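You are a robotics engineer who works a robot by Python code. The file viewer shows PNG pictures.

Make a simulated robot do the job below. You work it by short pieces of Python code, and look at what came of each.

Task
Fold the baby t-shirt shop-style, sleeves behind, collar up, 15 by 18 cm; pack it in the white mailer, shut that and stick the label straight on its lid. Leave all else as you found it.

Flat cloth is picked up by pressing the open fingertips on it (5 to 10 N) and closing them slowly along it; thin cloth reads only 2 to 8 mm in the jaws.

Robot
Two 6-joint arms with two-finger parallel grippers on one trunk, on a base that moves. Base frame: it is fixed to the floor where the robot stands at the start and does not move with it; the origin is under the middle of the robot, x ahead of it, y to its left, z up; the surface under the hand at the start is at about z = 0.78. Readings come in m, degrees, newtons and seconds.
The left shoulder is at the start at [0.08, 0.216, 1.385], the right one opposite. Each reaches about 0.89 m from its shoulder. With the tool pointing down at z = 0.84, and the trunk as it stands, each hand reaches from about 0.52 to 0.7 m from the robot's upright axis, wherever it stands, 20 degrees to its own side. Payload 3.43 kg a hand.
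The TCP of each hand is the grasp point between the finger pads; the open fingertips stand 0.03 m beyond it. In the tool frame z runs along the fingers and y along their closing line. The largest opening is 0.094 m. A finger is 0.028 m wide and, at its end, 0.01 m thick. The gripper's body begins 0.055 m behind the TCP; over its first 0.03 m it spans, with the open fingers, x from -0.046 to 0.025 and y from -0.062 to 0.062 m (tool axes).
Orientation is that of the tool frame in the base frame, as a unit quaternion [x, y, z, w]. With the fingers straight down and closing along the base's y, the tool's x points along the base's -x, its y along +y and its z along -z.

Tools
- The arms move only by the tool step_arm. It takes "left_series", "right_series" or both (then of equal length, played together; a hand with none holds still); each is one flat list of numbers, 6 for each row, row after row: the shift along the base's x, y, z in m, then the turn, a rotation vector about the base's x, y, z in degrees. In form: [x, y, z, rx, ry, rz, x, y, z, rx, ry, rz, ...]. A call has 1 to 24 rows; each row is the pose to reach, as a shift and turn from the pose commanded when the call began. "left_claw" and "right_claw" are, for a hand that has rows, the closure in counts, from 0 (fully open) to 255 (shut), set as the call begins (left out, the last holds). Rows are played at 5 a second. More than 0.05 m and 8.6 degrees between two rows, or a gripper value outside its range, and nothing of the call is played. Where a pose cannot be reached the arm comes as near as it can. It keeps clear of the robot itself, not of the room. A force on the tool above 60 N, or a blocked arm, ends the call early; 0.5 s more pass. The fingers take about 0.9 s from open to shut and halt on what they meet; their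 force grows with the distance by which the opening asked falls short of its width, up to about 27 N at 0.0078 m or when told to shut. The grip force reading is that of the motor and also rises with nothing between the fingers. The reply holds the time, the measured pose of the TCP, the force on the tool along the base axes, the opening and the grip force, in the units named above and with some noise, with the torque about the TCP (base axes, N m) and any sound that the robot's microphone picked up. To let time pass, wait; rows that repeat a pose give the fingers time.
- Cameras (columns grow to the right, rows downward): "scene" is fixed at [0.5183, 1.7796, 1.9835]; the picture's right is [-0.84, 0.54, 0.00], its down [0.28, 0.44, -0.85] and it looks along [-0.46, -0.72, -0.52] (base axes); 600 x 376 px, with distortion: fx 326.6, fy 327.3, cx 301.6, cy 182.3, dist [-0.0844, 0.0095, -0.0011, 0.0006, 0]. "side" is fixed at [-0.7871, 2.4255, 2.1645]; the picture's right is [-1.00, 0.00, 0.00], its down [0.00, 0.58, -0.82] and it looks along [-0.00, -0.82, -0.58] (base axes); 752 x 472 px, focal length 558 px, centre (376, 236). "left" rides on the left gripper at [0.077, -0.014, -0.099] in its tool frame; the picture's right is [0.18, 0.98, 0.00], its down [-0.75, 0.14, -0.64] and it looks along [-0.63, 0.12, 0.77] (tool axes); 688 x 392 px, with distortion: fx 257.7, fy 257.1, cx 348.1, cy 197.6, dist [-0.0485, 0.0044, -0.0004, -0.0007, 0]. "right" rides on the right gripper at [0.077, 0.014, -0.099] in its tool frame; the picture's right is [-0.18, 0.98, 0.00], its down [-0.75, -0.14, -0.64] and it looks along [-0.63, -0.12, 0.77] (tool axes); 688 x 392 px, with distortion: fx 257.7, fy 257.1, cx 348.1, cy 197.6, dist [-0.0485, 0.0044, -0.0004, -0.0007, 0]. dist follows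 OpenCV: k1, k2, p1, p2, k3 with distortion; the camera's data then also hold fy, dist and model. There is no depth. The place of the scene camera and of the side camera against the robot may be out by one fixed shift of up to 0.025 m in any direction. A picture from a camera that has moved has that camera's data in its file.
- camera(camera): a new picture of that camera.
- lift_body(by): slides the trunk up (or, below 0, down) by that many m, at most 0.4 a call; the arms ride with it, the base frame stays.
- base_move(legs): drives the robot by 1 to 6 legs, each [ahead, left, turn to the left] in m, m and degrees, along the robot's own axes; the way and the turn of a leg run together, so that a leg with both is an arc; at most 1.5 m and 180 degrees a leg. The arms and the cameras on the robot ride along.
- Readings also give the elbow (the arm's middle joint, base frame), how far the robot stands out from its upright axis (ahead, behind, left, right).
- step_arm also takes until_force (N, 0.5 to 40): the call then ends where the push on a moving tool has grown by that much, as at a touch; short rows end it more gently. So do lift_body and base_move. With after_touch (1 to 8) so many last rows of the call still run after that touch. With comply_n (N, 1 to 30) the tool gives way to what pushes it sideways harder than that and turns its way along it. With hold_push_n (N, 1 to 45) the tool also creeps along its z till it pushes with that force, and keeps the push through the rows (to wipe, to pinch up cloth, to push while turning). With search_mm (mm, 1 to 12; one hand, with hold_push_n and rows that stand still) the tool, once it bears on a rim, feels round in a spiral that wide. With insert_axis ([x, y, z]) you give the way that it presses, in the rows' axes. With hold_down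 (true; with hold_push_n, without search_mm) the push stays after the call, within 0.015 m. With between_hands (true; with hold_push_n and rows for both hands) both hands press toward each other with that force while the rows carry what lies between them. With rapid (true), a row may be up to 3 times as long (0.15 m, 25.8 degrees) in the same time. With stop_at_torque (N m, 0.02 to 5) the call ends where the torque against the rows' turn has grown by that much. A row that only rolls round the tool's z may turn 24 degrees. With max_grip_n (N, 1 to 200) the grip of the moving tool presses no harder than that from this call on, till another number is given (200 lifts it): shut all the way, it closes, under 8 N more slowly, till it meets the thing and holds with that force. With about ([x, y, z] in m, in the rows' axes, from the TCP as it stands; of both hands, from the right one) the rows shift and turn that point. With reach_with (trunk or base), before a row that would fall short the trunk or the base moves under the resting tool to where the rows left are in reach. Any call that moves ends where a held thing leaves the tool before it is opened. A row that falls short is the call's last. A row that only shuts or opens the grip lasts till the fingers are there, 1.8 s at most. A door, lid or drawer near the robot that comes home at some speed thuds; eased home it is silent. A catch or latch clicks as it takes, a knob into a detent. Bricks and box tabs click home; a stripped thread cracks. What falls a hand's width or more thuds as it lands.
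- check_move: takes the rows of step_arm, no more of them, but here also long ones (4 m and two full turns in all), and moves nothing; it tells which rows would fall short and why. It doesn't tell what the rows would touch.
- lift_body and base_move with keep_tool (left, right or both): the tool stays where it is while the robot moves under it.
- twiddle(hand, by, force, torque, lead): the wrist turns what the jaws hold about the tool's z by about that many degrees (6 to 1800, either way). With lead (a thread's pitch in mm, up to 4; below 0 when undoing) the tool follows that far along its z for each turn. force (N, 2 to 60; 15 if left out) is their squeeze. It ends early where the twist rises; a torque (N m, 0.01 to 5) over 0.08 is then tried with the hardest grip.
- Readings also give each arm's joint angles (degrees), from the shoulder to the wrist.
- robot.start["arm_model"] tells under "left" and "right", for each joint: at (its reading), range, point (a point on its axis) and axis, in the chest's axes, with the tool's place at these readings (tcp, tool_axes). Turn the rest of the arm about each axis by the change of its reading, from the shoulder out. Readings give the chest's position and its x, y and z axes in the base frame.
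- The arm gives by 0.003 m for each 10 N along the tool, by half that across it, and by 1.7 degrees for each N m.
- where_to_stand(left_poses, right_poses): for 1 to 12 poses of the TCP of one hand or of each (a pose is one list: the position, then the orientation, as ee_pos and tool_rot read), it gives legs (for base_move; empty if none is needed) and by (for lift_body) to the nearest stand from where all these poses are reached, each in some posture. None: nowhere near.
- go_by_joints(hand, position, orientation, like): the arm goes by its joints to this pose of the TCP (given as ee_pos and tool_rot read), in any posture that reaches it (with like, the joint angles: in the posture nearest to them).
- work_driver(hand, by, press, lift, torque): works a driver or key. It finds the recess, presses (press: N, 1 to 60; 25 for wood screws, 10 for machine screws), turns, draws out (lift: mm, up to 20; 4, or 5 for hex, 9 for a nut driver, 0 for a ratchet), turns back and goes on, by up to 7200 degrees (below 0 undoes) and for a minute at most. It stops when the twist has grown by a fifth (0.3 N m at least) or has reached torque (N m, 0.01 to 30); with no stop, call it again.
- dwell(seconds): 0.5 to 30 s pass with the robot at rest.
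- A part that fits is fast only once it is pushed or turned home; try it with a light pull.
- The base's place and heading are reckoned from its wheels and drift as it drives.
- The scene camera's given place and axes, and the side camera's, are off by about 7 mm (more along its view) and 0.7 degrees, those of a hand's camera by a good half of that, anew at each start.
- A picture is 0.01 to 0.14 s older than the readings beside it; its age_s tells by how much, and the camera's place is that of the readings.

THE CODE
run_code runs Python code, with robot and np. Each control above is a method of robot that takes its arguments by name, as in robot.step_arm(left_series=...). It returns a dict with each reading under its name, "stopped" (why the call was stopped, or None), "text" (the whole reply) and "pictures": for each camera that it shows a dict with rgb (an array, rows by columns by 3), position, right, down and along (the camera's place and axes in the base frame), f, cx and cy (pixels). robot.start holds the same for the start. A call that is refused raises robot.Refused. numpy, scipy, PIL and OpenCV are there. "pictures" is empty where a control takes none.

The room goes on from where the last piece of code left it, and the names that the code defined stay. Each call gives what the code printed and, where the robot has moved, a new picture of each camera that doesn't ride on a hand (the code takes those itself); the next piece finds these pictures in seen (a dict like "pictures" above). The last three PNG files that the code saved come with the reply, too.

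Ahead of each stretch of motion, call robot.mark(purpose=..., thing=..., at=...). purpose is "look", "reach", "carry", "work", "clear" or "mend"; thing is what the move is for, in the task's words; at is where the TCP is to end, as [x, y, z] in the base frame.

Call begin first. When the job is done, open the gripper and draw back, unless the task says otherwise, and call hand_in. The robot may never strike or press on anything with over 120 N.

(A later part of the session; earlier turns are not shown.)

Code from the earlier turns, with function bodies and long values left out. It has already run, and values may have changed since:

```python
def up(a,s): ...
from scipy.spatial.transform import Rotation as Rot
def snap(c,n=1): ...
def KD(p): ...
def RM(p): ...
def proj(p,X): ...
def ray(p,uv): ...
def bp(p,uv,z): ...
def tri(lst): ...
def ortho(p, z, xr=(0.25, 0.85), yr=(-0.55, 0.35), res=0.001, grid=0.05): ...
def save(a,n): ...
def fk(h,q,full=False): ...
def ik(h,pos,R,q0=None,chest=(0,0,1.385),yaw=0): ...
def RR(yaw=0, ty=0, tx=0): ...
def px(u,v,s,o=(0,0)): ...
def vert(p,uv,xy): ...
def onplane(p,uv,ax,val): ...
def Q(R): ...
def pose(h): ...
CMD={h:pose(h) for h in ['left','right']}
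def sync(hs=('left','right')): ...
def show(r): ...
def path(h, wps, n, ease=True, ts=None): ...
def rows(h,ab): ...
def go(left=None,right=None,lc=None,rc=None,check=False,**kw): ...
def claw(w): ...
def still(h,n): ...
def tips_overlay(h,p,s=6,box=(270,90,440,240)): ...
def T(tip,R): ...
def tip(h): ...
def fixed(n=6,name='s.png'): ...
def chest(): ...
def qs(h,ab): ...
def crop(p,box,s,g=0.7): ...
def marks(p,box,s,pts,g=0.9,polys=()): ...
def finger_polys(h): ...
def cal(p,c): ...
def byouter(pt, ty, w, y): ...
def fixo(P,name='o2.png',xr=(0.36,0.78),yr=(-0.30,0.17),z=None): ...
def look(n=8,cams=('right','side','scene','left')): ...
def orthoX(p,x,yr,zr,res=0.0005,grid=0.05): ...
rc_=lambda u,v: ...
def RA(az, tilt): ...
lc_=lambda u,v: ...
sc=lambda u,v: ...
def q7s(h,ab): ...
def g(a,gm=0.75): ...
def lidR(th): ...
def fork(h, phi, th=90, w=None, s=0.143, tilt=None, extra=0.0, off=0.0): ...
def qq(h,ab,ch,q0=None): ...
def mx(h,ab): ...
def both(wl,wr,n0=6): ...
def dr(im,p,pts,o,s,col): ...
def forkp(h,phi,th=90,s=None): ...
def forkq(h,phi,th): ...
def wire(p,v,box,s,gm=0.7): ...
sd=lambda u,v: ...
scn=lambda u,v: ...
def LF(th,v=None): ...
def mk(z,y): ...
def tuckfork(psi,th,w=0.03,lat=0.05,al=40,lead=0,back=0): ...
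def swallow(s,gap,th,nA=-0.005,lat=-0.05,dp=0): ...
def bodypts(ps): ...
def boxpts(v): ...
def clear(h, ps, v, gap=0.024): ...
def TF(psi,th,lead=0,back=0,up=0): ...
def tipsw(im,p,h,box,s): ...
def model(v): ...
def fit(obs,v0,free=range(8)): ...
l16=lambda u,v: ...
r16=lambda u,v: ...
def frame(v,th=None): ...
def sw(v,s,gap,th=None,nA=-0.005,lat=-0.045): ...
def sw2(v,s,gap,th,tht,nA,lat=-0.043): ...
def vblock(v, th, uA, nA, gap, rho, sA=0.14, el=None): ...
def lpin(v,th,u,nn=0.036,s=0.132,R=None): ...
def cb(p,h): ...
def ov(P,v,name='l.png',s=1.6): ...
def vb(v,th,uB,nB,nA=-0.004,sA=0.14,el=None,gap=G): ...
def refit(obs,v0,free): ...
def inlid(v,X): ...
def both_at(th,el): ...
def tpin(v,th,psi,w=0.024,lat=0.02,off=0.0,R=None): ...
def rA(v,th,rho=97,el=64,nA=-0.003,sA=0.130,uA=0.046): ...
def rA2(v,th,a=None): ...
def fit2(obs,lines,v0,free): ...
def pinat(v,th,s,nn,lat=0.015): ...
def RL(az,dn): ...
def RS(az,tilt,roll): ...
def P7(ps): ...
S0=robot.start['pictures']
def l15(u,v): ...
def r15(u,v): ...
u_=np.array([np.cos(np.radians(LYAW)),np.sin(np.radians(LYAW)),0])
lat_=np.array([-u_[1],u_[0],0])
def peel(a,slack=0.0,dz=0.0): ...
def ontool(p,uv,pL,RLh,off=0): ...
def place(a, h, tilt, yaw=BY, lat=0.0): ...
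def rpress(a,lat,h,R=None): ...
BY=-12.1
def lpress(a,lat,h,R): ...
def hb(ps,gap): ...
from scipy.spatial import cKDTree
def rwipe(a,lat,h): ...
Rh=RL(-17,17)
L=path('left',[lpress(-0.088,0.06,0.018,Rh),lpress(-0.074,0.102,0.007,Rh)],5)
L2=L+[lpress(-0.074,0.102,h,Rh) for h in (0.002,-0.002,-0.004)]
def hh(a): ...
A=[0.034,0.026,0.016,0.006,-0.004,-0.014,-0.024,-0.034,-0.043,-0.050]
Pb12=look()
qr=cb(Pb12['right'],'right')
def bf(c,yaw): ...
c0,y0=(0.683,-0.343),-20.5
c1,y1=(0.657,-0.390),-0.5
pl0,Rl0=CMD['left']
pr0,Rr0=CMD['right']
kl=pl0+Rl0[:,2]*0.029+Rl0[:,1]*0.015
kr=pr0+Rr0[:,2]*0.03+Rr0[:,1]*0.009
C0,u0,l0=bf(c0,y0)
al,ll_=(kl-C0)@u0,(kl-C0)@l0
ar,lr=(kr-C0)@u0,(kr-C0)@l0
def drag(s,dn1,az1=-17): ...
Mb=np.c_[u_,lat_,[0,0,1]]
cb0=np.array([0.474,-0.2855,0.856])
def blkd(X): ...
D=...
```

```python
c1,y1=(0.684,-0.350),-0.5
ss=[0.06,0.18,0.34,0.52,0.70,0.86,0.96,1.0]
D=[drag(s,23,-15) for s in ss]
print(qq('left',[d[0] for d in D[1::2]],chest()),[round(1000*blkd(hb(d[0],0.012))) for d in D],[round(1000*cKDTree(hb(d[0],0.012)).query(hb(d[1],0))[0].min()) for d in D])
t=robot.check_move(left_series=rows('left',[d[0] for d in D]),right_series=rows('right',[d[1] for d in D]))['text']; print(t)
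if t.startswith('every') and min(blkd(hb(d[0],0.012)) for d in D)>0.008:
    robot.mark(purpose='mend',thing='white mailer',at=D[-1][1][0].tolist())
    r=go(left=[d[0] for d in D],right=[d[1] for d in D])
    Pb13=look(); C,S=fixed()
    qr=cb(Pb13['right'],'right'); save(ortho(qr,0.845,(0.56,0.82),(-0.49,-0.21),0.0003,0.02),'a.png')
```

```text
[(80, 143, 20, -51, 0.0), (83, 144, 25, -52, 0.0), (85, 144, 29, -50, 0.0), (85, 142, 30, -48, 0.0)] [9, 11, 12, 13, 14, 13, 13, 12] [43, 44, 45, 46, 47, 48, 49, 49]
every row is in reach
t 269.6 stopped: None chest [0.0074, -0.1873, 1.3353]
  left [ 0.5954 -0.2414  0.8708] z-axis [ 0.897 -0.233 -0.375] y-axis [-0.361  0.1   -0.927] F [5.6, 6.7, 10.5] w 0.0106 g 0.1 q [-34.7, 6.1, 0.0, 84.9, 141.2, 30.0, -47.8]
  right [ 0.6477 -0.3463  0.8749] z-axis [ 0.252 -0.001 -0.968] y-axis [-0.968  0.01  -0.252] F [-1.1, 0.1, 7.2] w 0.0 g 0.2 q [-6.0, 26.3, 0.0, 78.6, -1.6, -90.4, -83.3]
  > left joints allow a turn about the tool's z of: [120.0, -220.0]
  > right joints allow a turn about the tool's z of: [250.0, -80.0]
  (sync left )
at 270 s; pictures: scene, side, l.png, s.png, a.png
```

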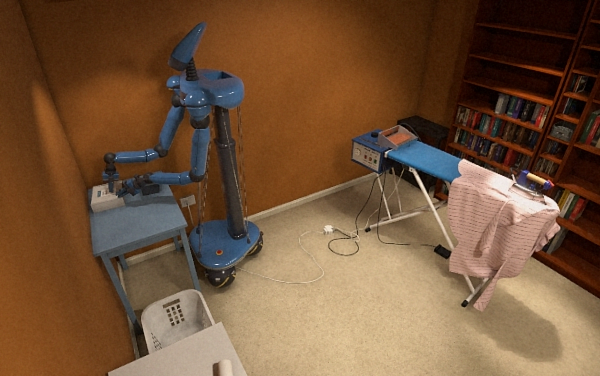

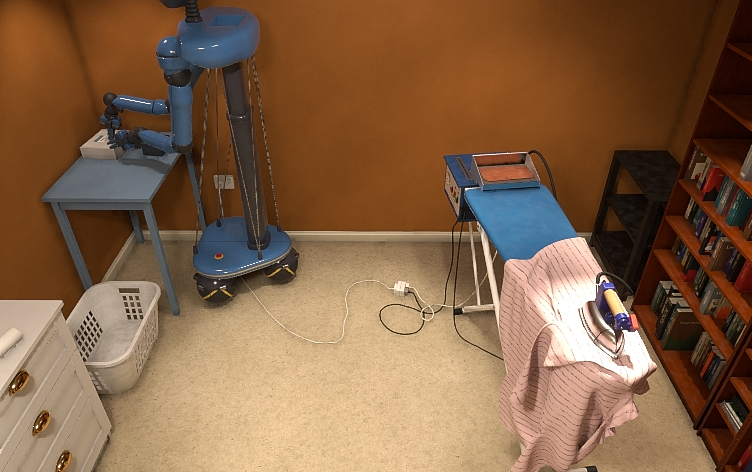

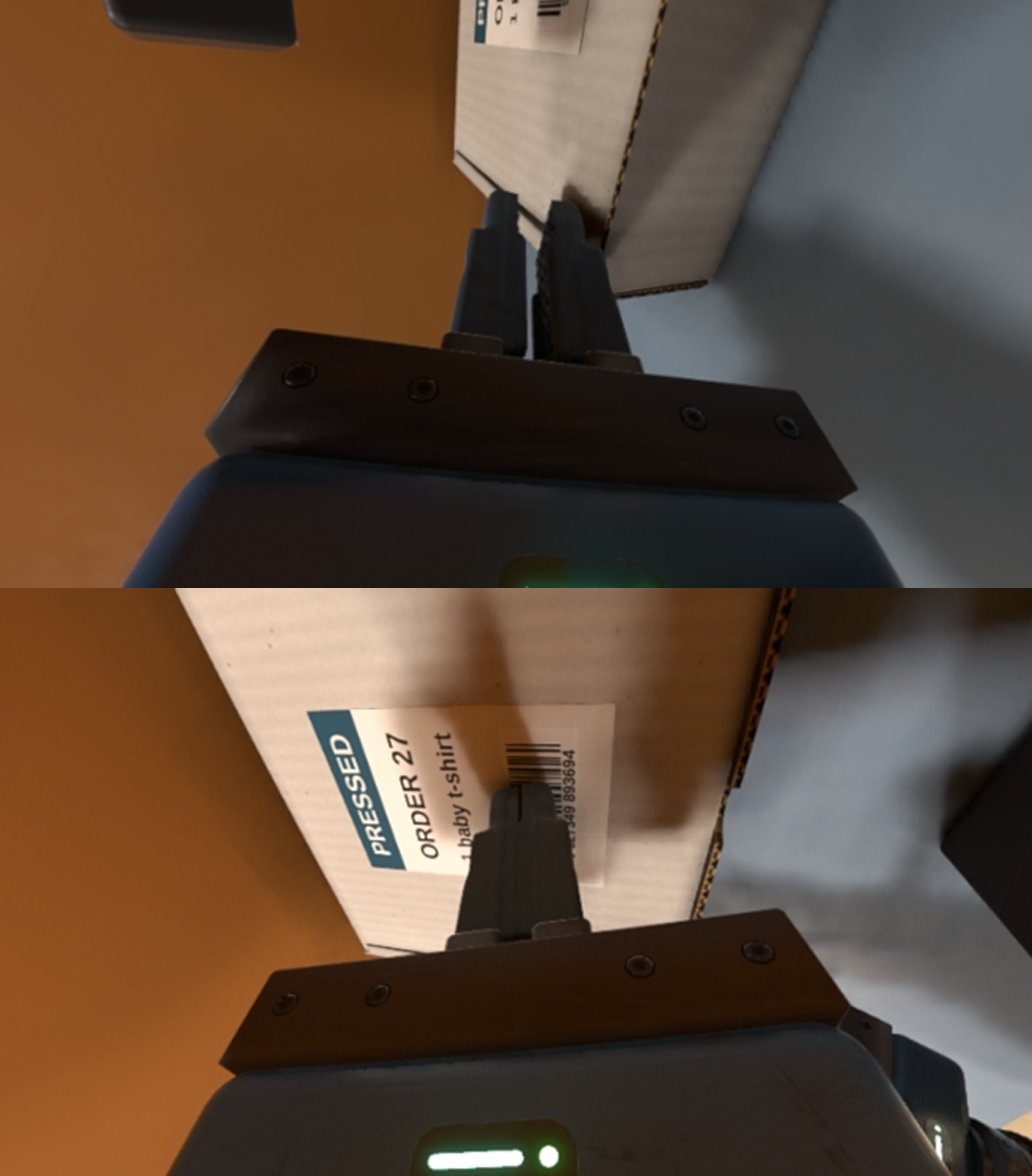

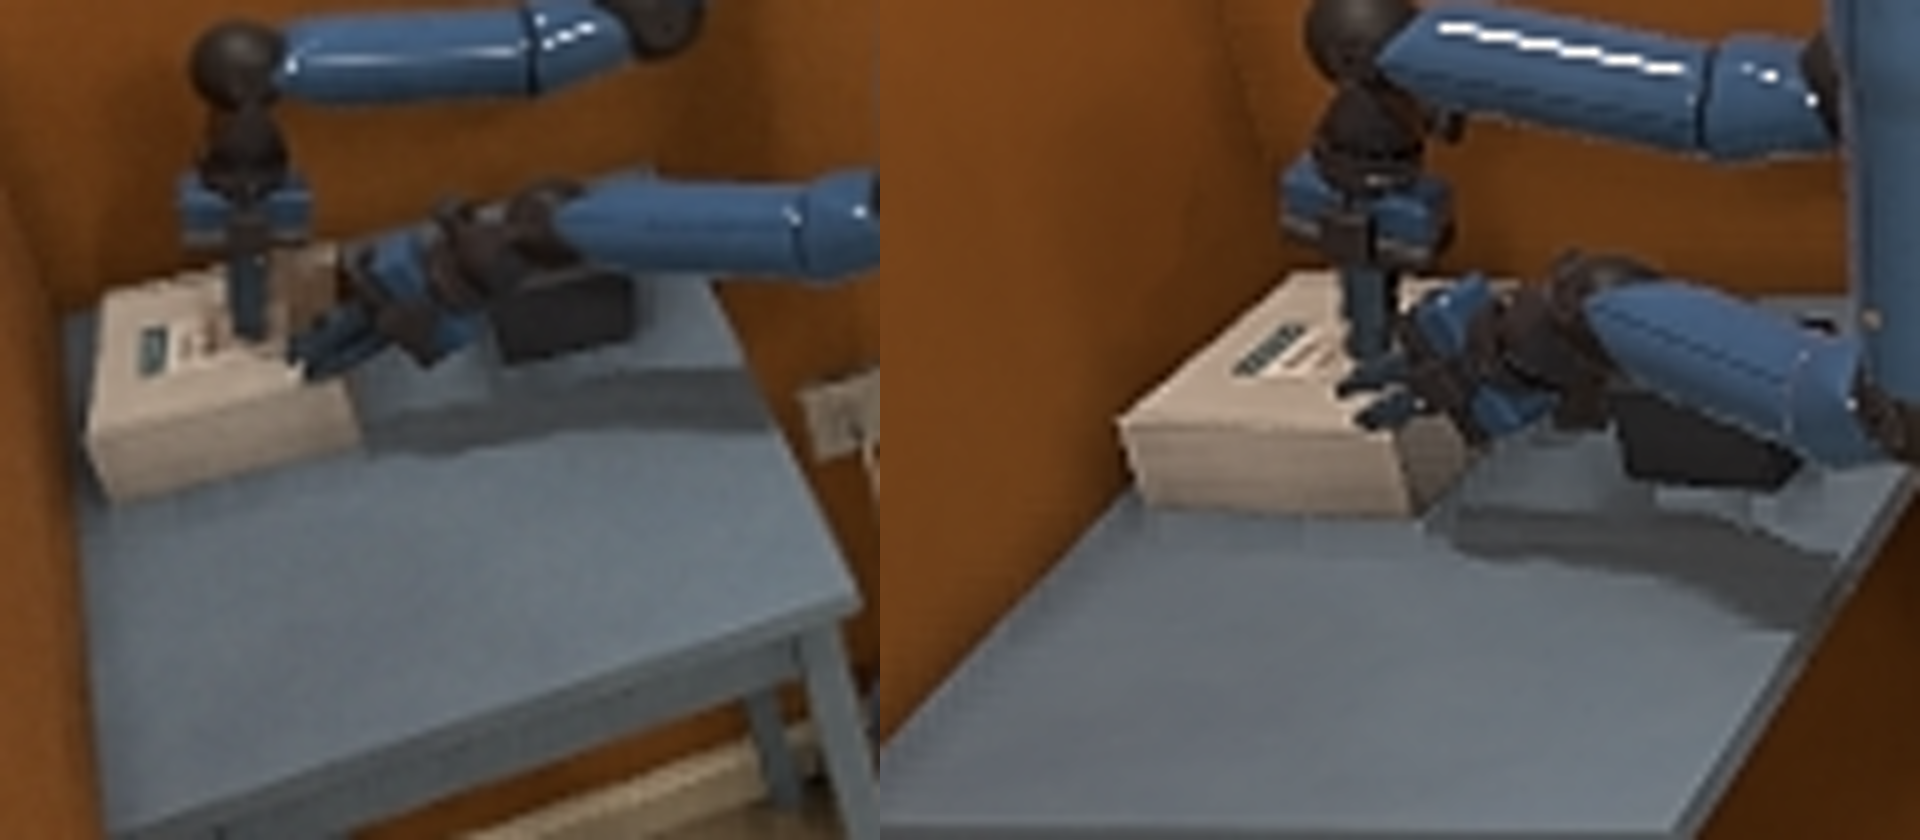

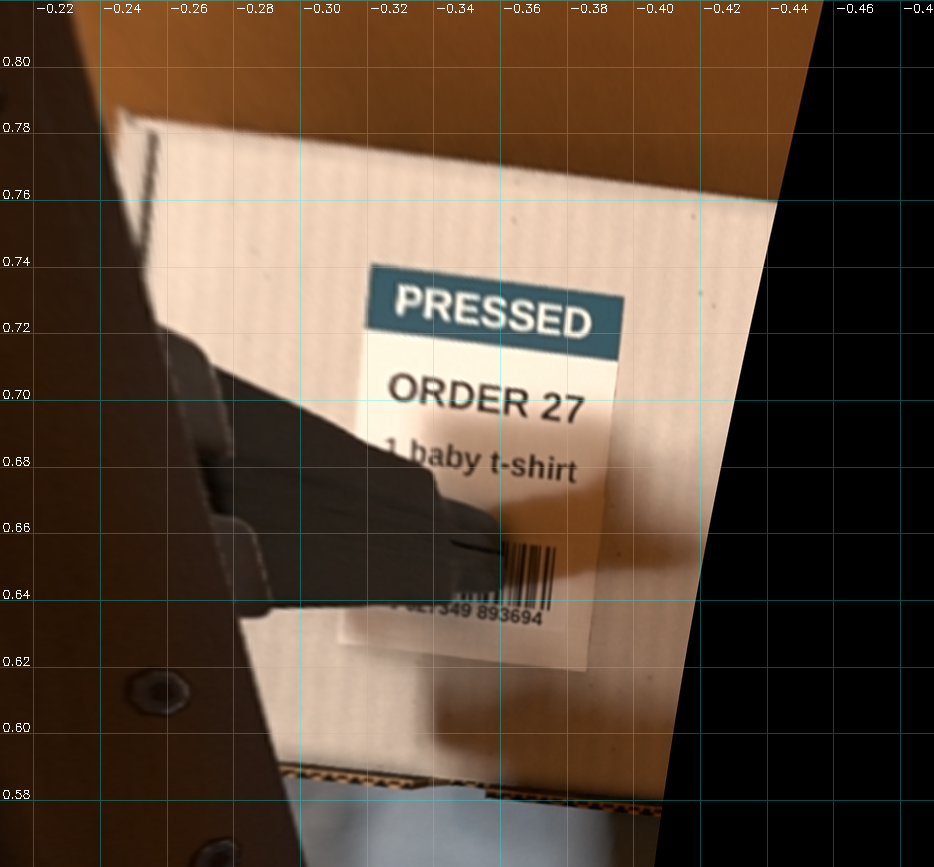

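```python
pl0,Rl0=CMD['left']; pr0,Rr0=CMD['right']
park=T([0.535,-0.185,0.975],RL(-8,17))
L=path('left',[(pl0+[0.003,0.003,0.018],Rl0),park],10,ts=[0.25,1.0])
dd=np.array([-0.029,-0.044,0]); Rr=[(pr0+dd*s,Rr0) for s in (0,0,0.05,0.17,0.34,0.53,0.72,0.88,0.97,1.0)]
print(qq('left',L[1::2],chest()))
t=robot.check_move(left_series=rows('left',L),right_series=rows('right',Rr))['text']; print(t)
if t.startswith('every'):
    robot.mark(purpose='mend',thing='white mailer',at=Rr[-1][0].tolist())
    r=go(left=L,right=Rr)
    Pb14=look(); C,S=fixed()
    qr=cb(Pb14['right'],'right'); save(ortho(qr,0.845,(0.53,0.79),(-0.53,-0.25),0.0003,0.02),'a.png')
```

```text
[(86, 143, 31, -50, 0.0), (90, 143, 33, -51, 0.0), (99, 141, 38, -50, 0.0), (110, 139, 43, -49, 0.0), (118, 138, 47, -48, 0.0)]
every row is in reach
t 272.7 stopped: None chest [0.0082, -0.1875, 1.3354]
  left [ 0.5034 -0.1832  0.9787] z-axis [ 0.94  -0.145 -0.309] y-axis [-0.307  0.036 -0.951] F [-0.3, 0.1, 0.7] w 0.0123 g 0.0 q [-39.5, -9.6, 0.0, 118.8, 139.3, 47.9, -49.1]
  right [ 0.6216 -0.3891  0.8748] z-axis [ 0.259  0.003 -0.966] y-axis [-0.966  0.009 -0.259] F [2.9, 4.0, 8.2] w 0.0 g 0.0 q [-1.3, 21.1, 0.0, 86.6, -0.2, -92.7, -88.0]
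  > left joints allow a turn about the tool's z of: [120.0, -220.0]
  > right joints allow a turn about the tool's z of: [260.0, -80.0]
  (sync left )
at 273 s; pictures: scene, side, l.png, s.png, a.png
```

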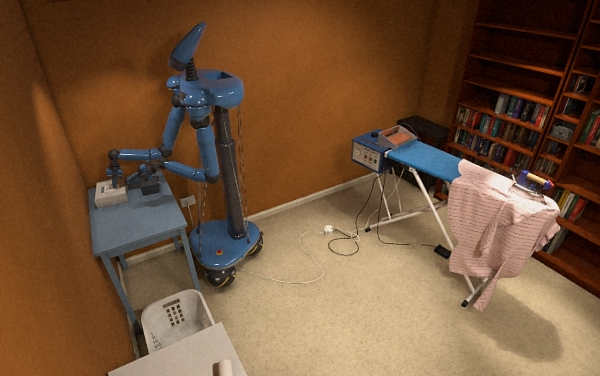

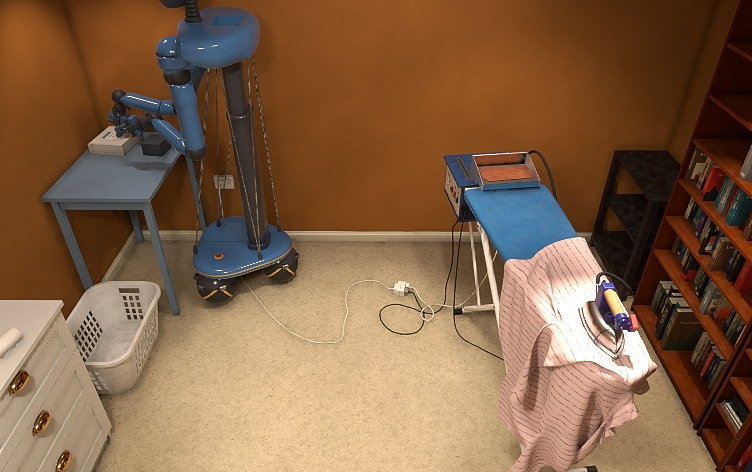

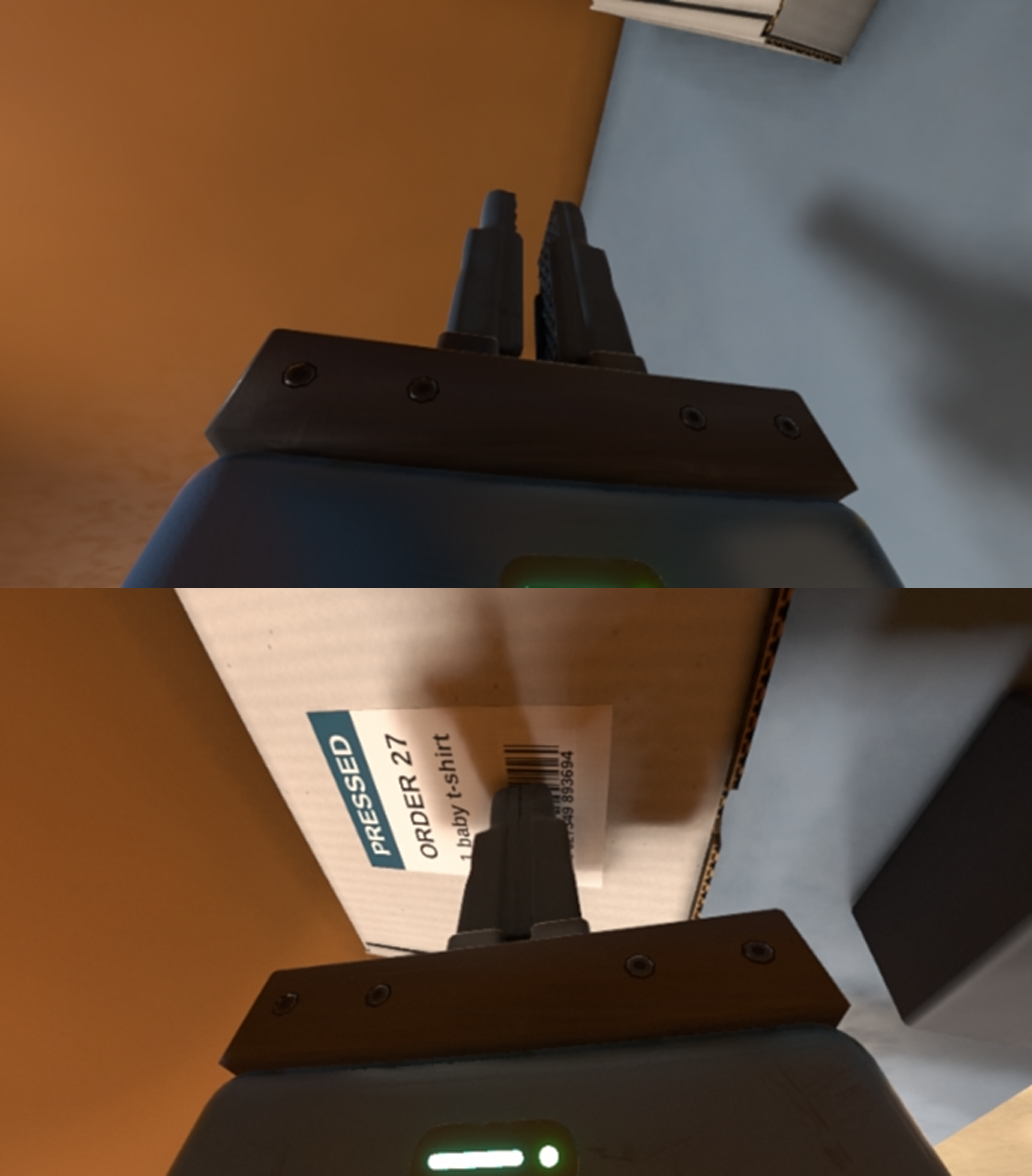

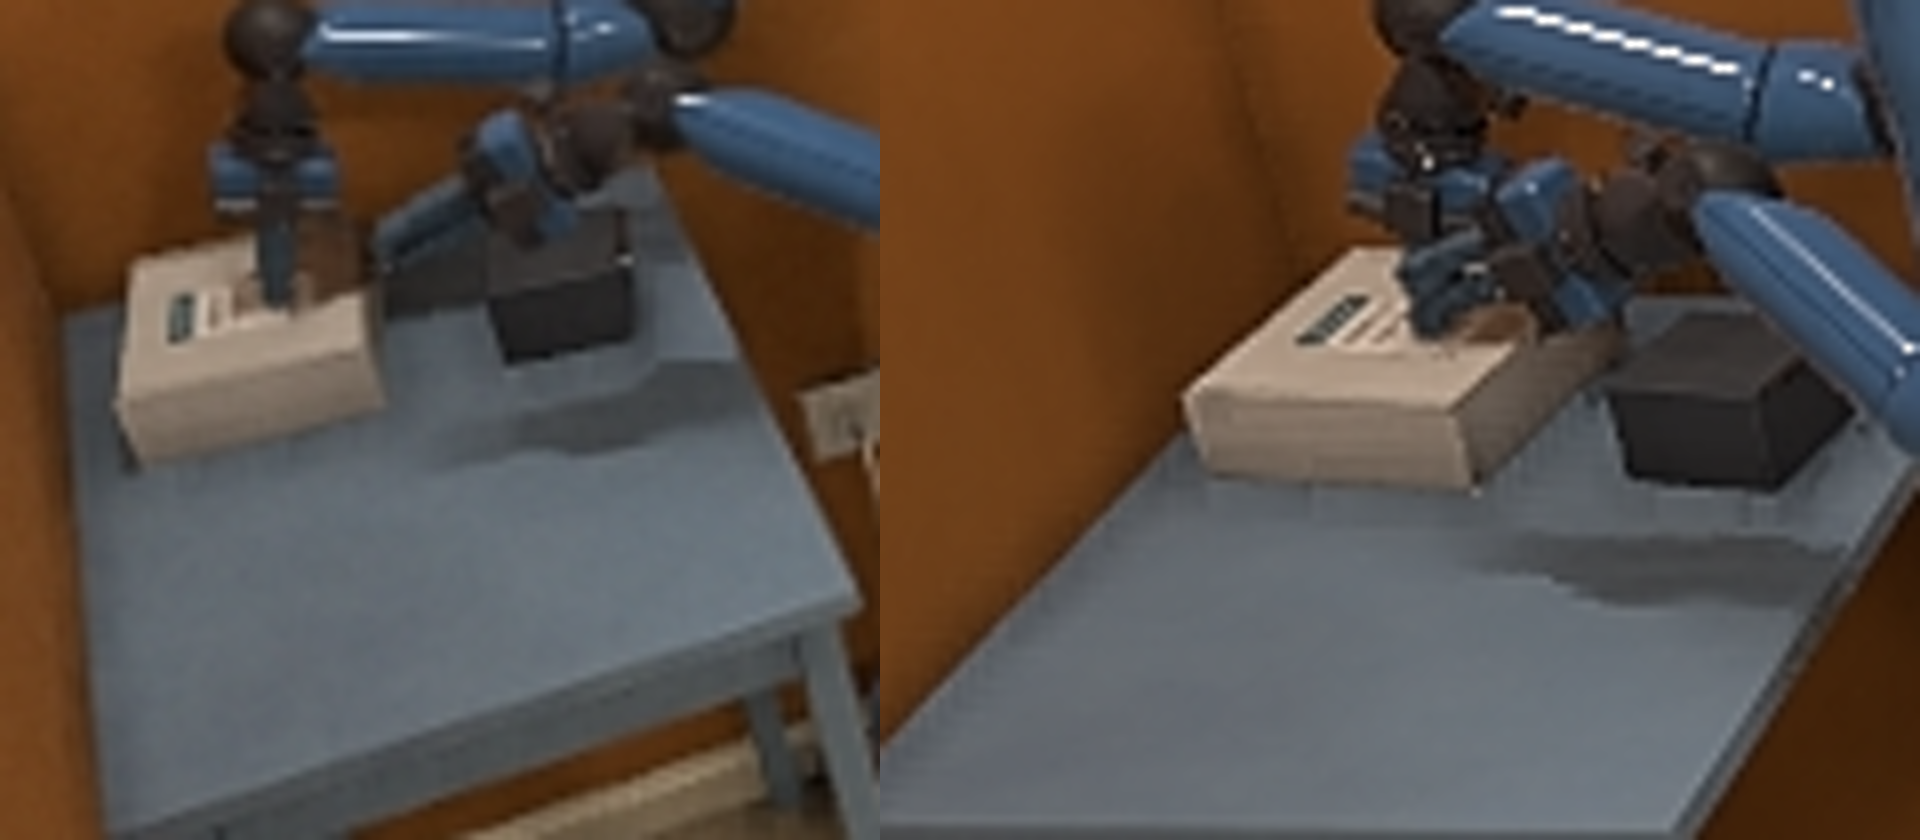

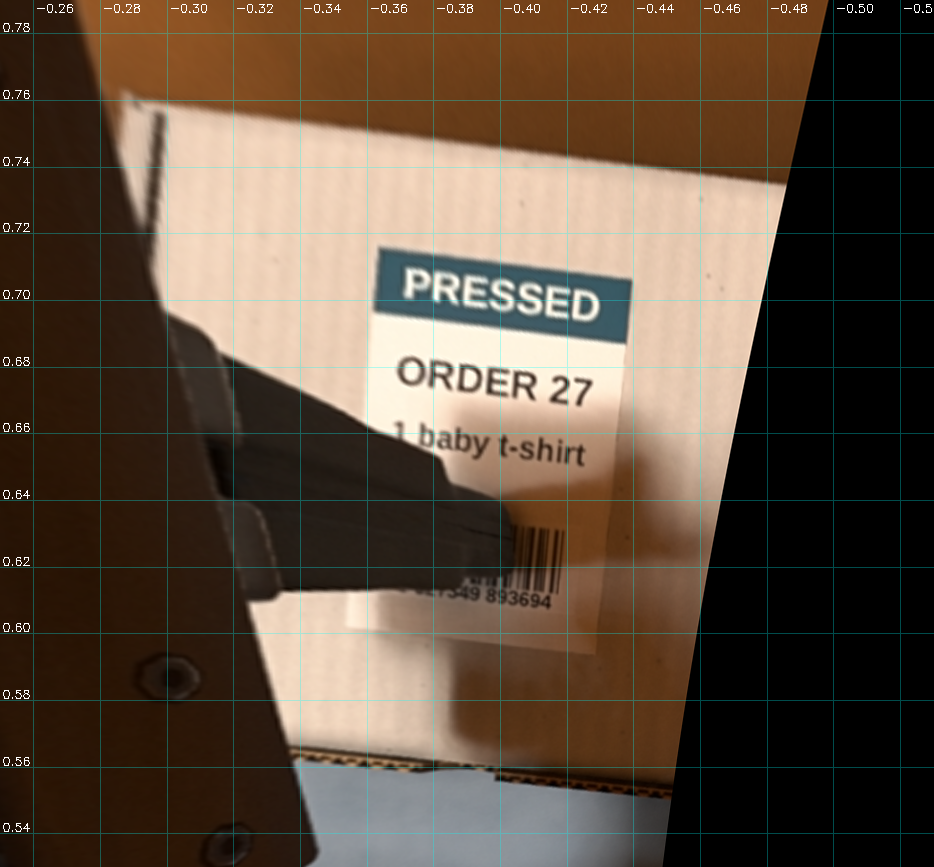

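```python
BY=-6.7; BC,ub,lb=bf((0.6545,-0.396),BY); RD=RS(BY,14,-90)
def dab(a,lat,h): return rpress(a,lat,-0.0003+0.018*a+h,RD)
def dabs(spots,first):
    o=[]; cur=first
    for a,l in spots:
        o+=[(cur[0]+np.array([0,0,0.011]),cur[1])]
        nx=dab(a,l,0.008); o+=[nx,dab(a,l,0.002),dab(a,l,-0.0042),dab(a,l,-0.0042)]; cur=o[-1]
    return o
spots=[(-0.049,0.0225),(-0.049,-0.0225),(0.0,-0.0225),(0.049,-0.0225),(0.049,0.0225),(0.0,0.0225)]
ab=dabs(spots[:4],CMD['right']); print(max(np.linalg.norm(ab[i+1][0]-ab[i][0]) for i in range(len(ab)-1)))
robot.mark(purpose='work',thing='label',at=ab[-1][0].tolist())
r=go(right=ab)
Pb15=look(); 
qr=cb(Pb15['right'],'right'); save(ortho(qr,0.845,(0.53,0.79),(-0.53,-0.25),0.0003,0.02),'a.png')
```

```text
0.04904421193168463
t 276.9 stopped: None chest [0.007, -0.1879, 1.3355]
  left [ 0.5031 -0.1837  0.9796] z-axis [ 0.941 -0.142 -0.306] y-axis [-0.304  0.036 -0.952] F [-0.4, 0.1, 1.6] w 0.0123 g 0.1 q [-39.5, -9.5, 0.0, 118.8, 139.3, 47.9, -49.2]
  right [ 0.7021 -0.424   0.8771] z-axis [ 0.247 -0.027 -0.969] y-axis [-0.962  0.109 -0.249] F [0.1, -0.3, 8.3] w 0.0 g 0.0 q [1.9, 36.1, 0.0, 62.3, -1.1, -84.2, -85.0]
  > right joints allow a turn about the tool's z of: [250.0, -80.0]
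at 277 s; pictures: scene, side, l.png, a.png
```

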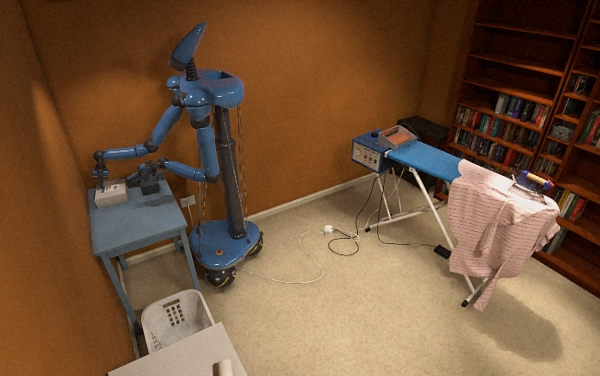

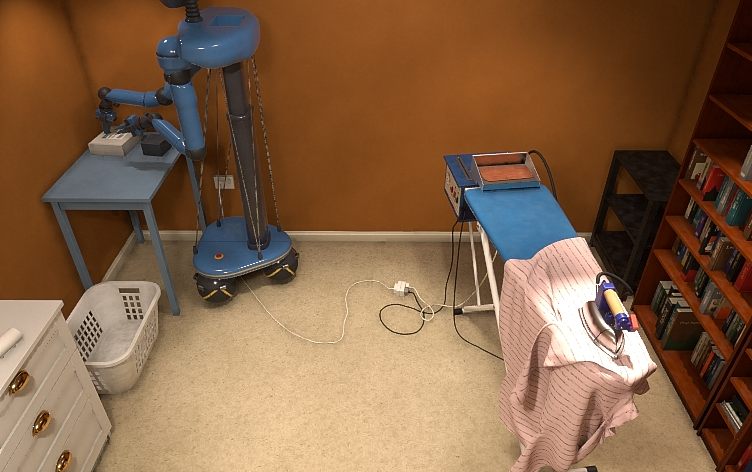

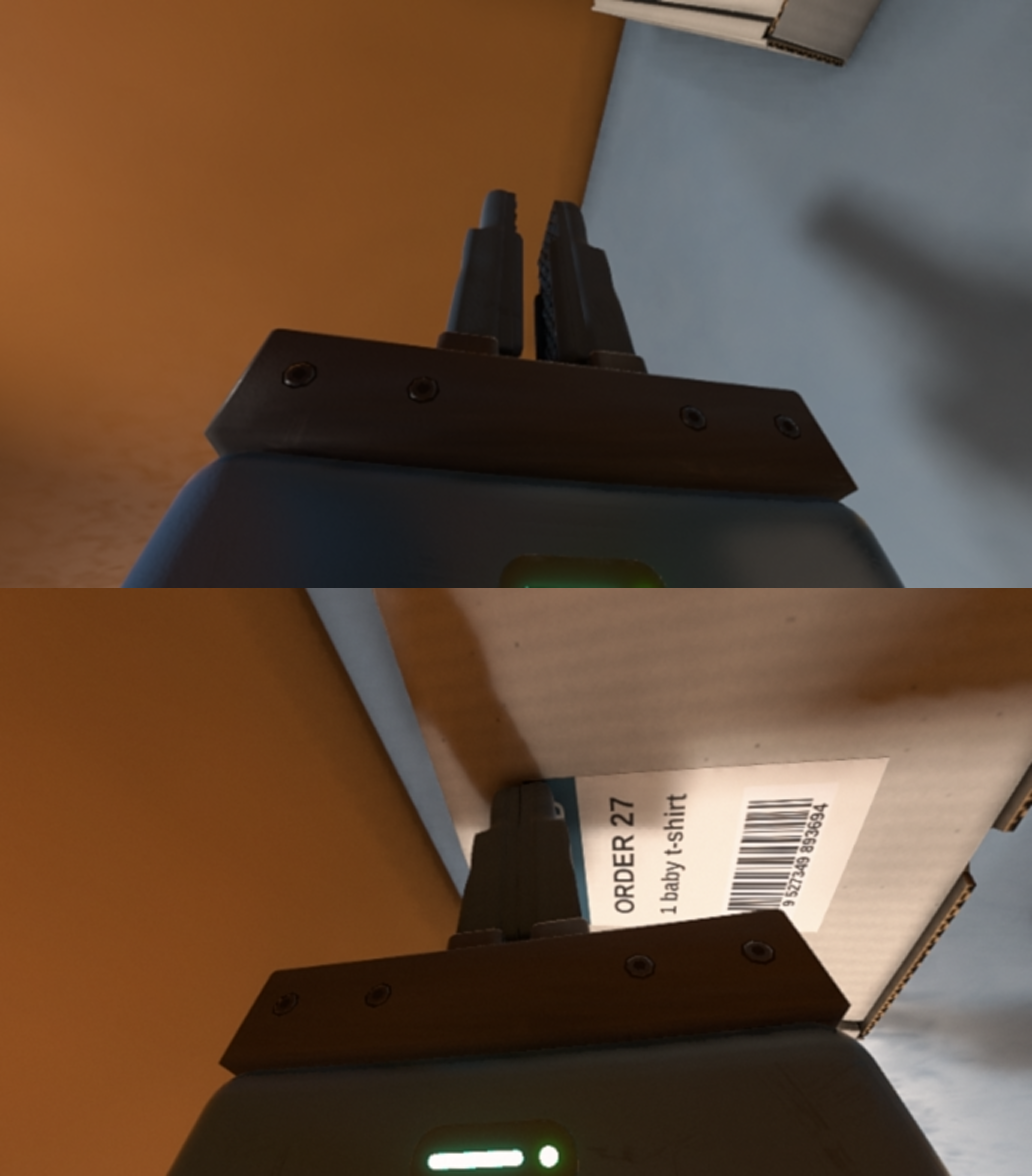

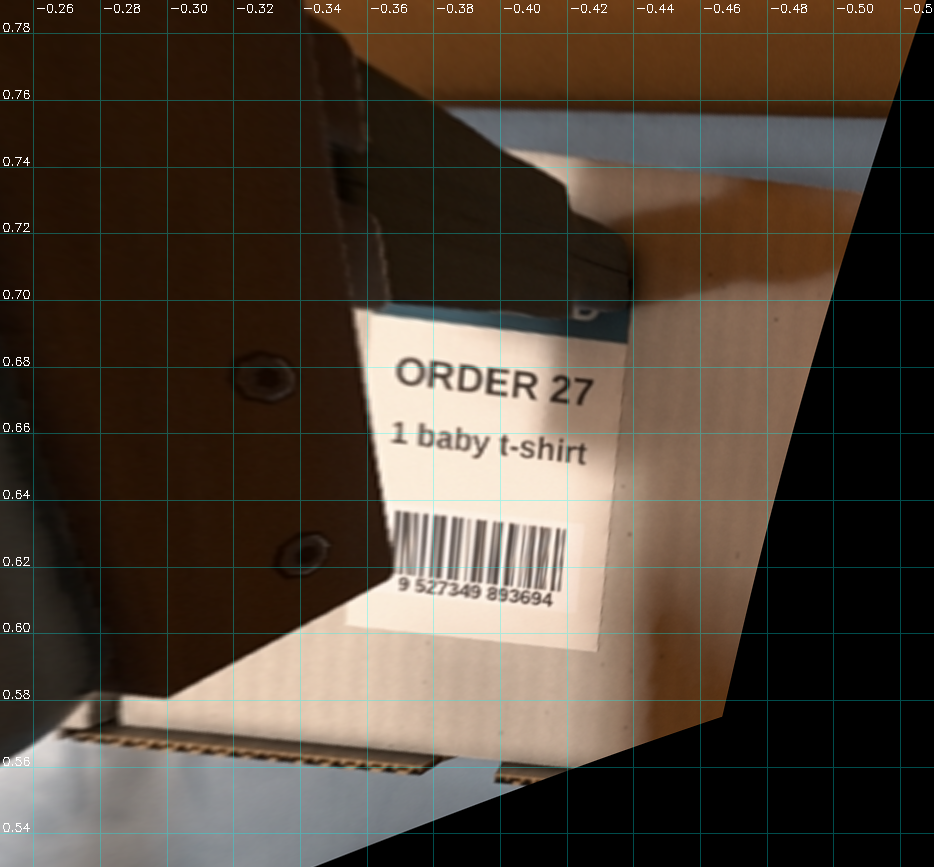

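```python
ab=dabs(spots[4:],CMD['right'])
robot.mark(purpose='work',thing='label',at=ab[-1][0].tolist())
r=go(right=ab)
p,R=CMD['right']; end=T([0.625,-0.405,1.02],RS(BY,24,-90))
Rr=path('right',[(p+[0,0,0.03],R),end],8,ts=[0.22,1.0]); pl0,Rl0=CMD['left']; L=path('left',[(pl0+[0.01,0.04,0.02],Rl0)],8)
t=robot.check_move(left_series=rows('left',L),right_series=rows('right',Rr))['text']; print(t)
robot.mark(purpose='clear',thing='white mailer',at=end[0].tolist())
r=go(right=Rr[:2])
r=go(right=Rr[2:],left=L[2:] if t.startswith('every') else still('left',6),rc=0,lc=0)
Pe=look(); C,S=fixed(16)
qr=cb(Pe['right'],'right'); save(ortho(qr,0.845,(0.53,0.79),(-0.53,-0.25),0.0003,0),'a.png')
```

```text
t 279.2 stopped: None chest [0.0075, -0.1882, 1.3354]
  left [ 0.5034 -0.184   0.9792] z-axis [ 0.94  -0.144 -0.308] y-axis [-0.306  0.037 -0.951] F [0.1, 0.4, 0.7] w 0.0123 g 0.0 q [-39.5, -9.5, 0.0, 118.8, 139.3, 47.9, -49.2]
  right [ 0.6573 -0.3738  0.8757] z-axis [ 0.243 -0.028 -0.97 ] y-axis [-0.963  0.112 -0.245] F [-0.9, -1.3, 9.0] w 0.0 g 0.0 q [-3.6, 28.0, 0.0, 76.0, -2.6, -90.2, -79.8]
  > right joints allow a turn about the tool's z of: [250.0, -90.0]
every row is in reach
t 280.6 stopped: None chest [0.0088, -0.1883, 1.3353]
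  left [ 0.5044 -0.184   0.9789] z-axis [ 0.94  -0.144 -0.308] y-axis [-0.306  0.037 -0.951] F [-0.7, 1.0, 0.8] w 0.0123 g 0.0 q [-39.5, -9.4, 0.0, 118.8, 139.4, 47.9, -49.2]
  right [ 0.6585 -0.3742  0.8976] z-axis [ 0.24  -0.028 -0.97 ] y-axis [-0.964  0.112 -0.242] F [-0.1, 1.0, -1.7] w 0.0 g 0.0 q [-3.6, 28.7, 0.0, 78.9, -2.5, -93.9, -80.1]
  > right joints allow a turn about the tool's z of: [250.0, -90.0]
t 282.8 stopped: None chest [0.009, -0.1885, 1.3353]
  left [ 0.5137 -0.1439  0.9992] z-axis [ 0.939 -0.145 -0.31 ] y-axis [-0.308  0.037 -0.951] F [-0.9, 1.1, 0.4] w 0.0941 g 0.1 q [-31.6, -11.1, 0.0, 124.2, 150.0, 46.6, -60.5]
  right [ 0.6124 -0.4038  1.0462] z-axis [ 0.407 -0.043 -0.912] y-axis [-0.906  0.105 -0.41 ] F [0.5, 1.6, -1.0] w 0.0941 g 0.0 q [-0.9, 26.5, 0.0, 110.3, -3.2, -112.8, -84.2]
  > left joints allow a turn about the tool's z of: [110.0, -230.0]
  > right joints allow a turn about the tool's z of: [250.0, -80.0]
at 283 s; pictures: scene, side, l.png, s.png, a.png
```

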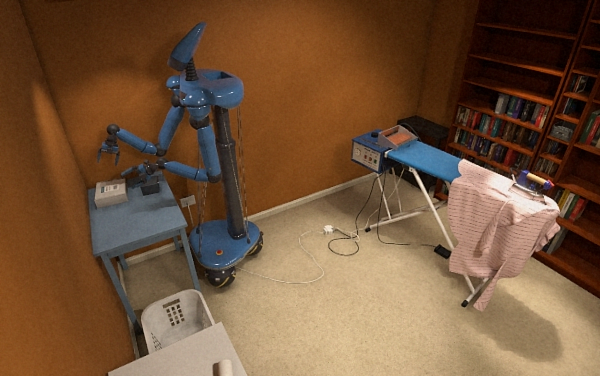

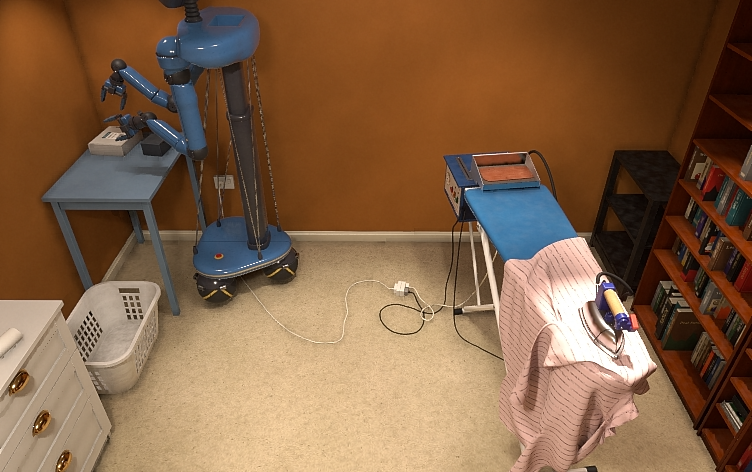

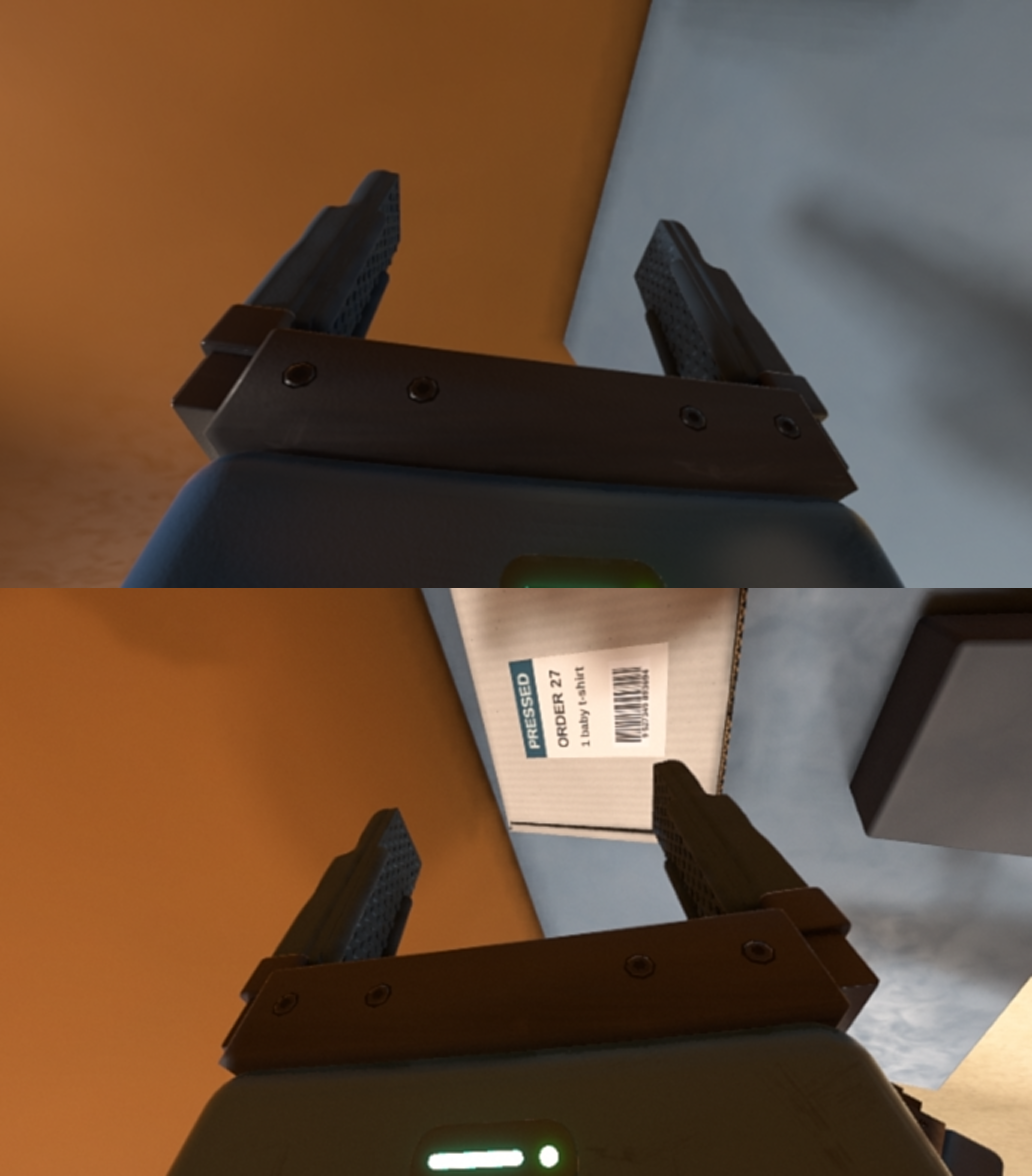

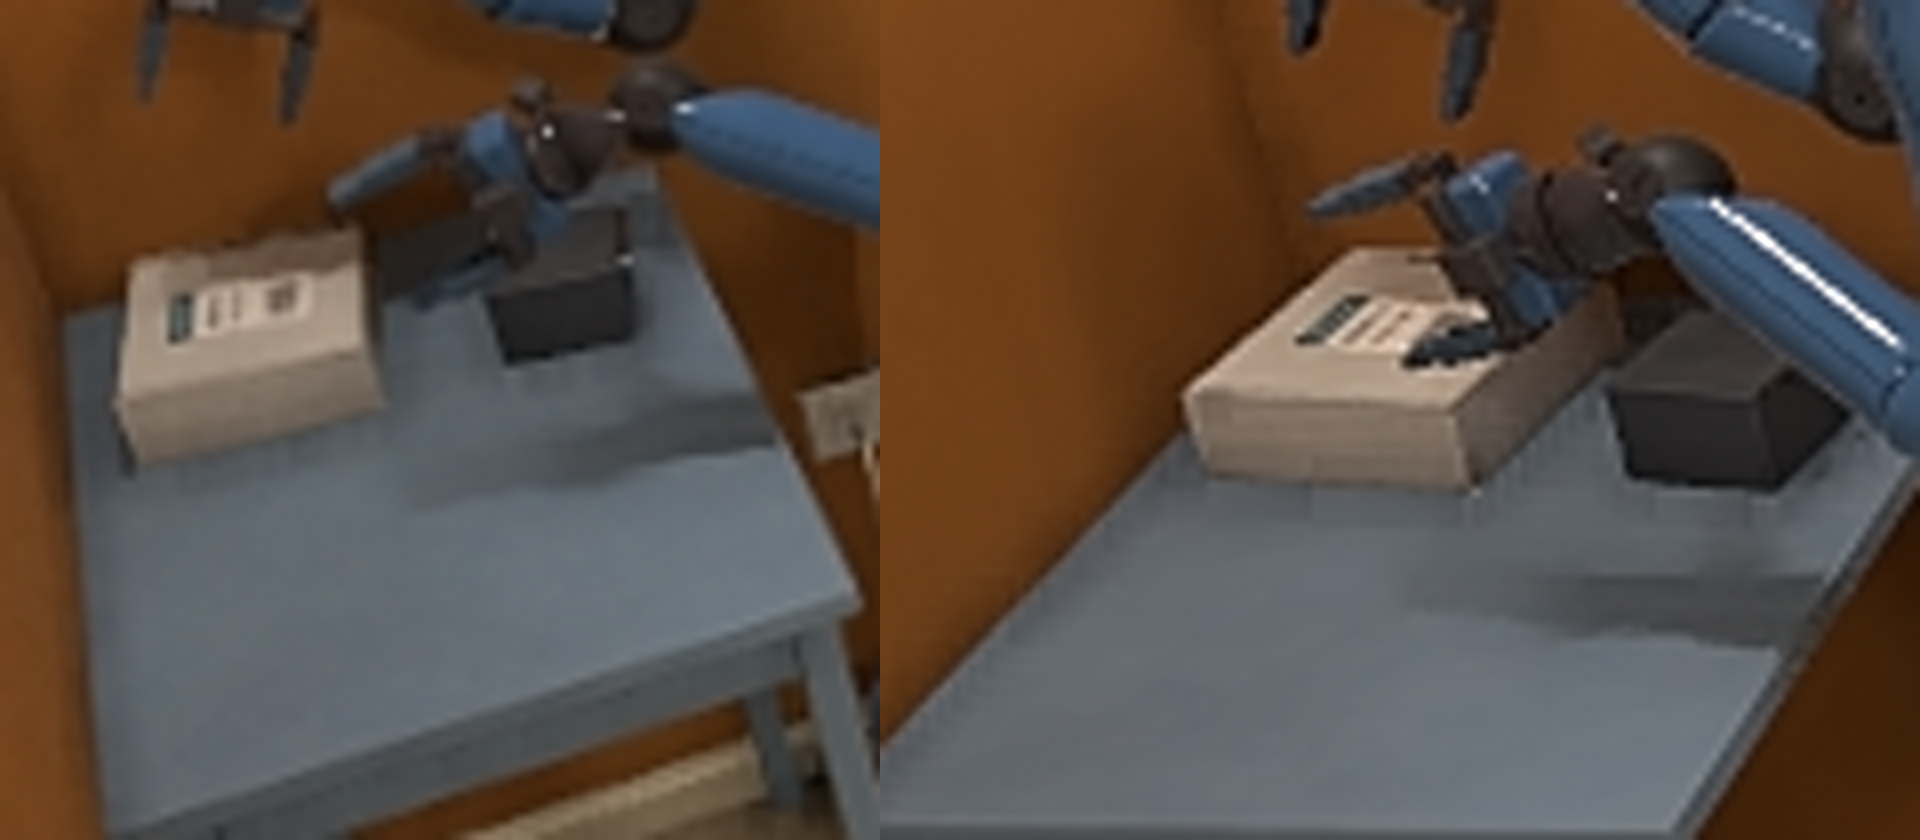

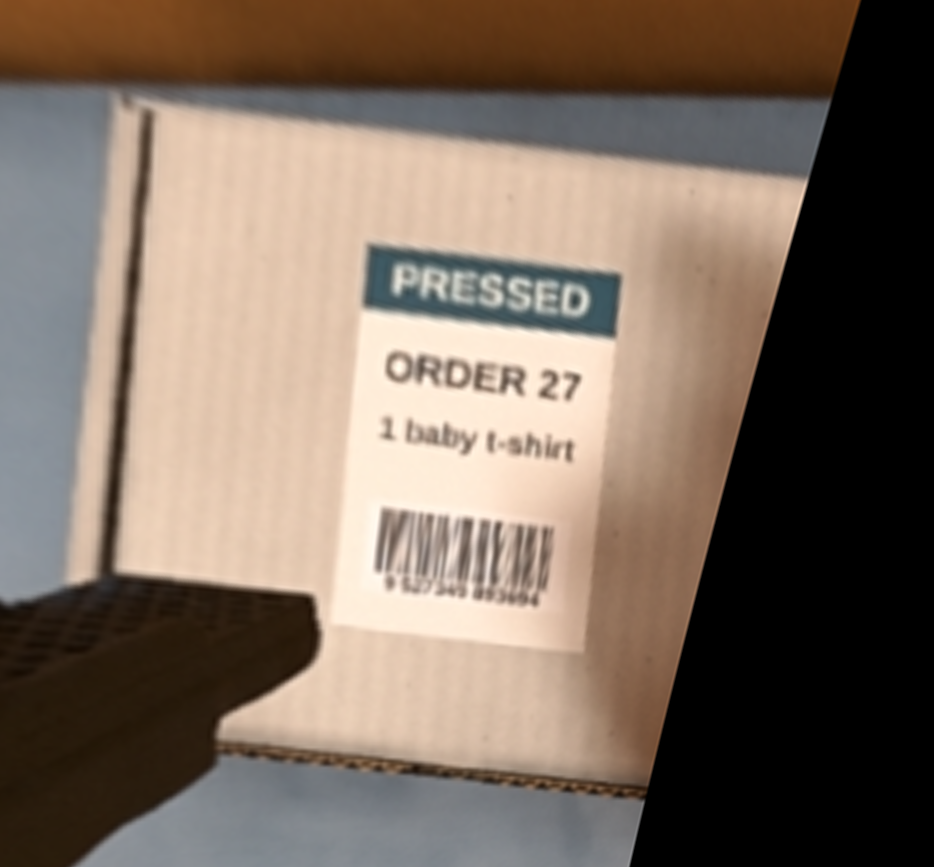

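```python
a=np.hstack([S0['side']['rgb'],S['rgb']]); 
b=np.hstack([crop(S0['scene'],(80,150,190,255),6,0.9),crop(C,(80,150,190,255),6,0.9)]); b=np.pad(b,((0,0),(0,a.shape[1]-b.shape[1]),(0,0)))
save(np.vstack([a,b]),'a.png')
```

```text
at 283 s; pictures: a.png
```

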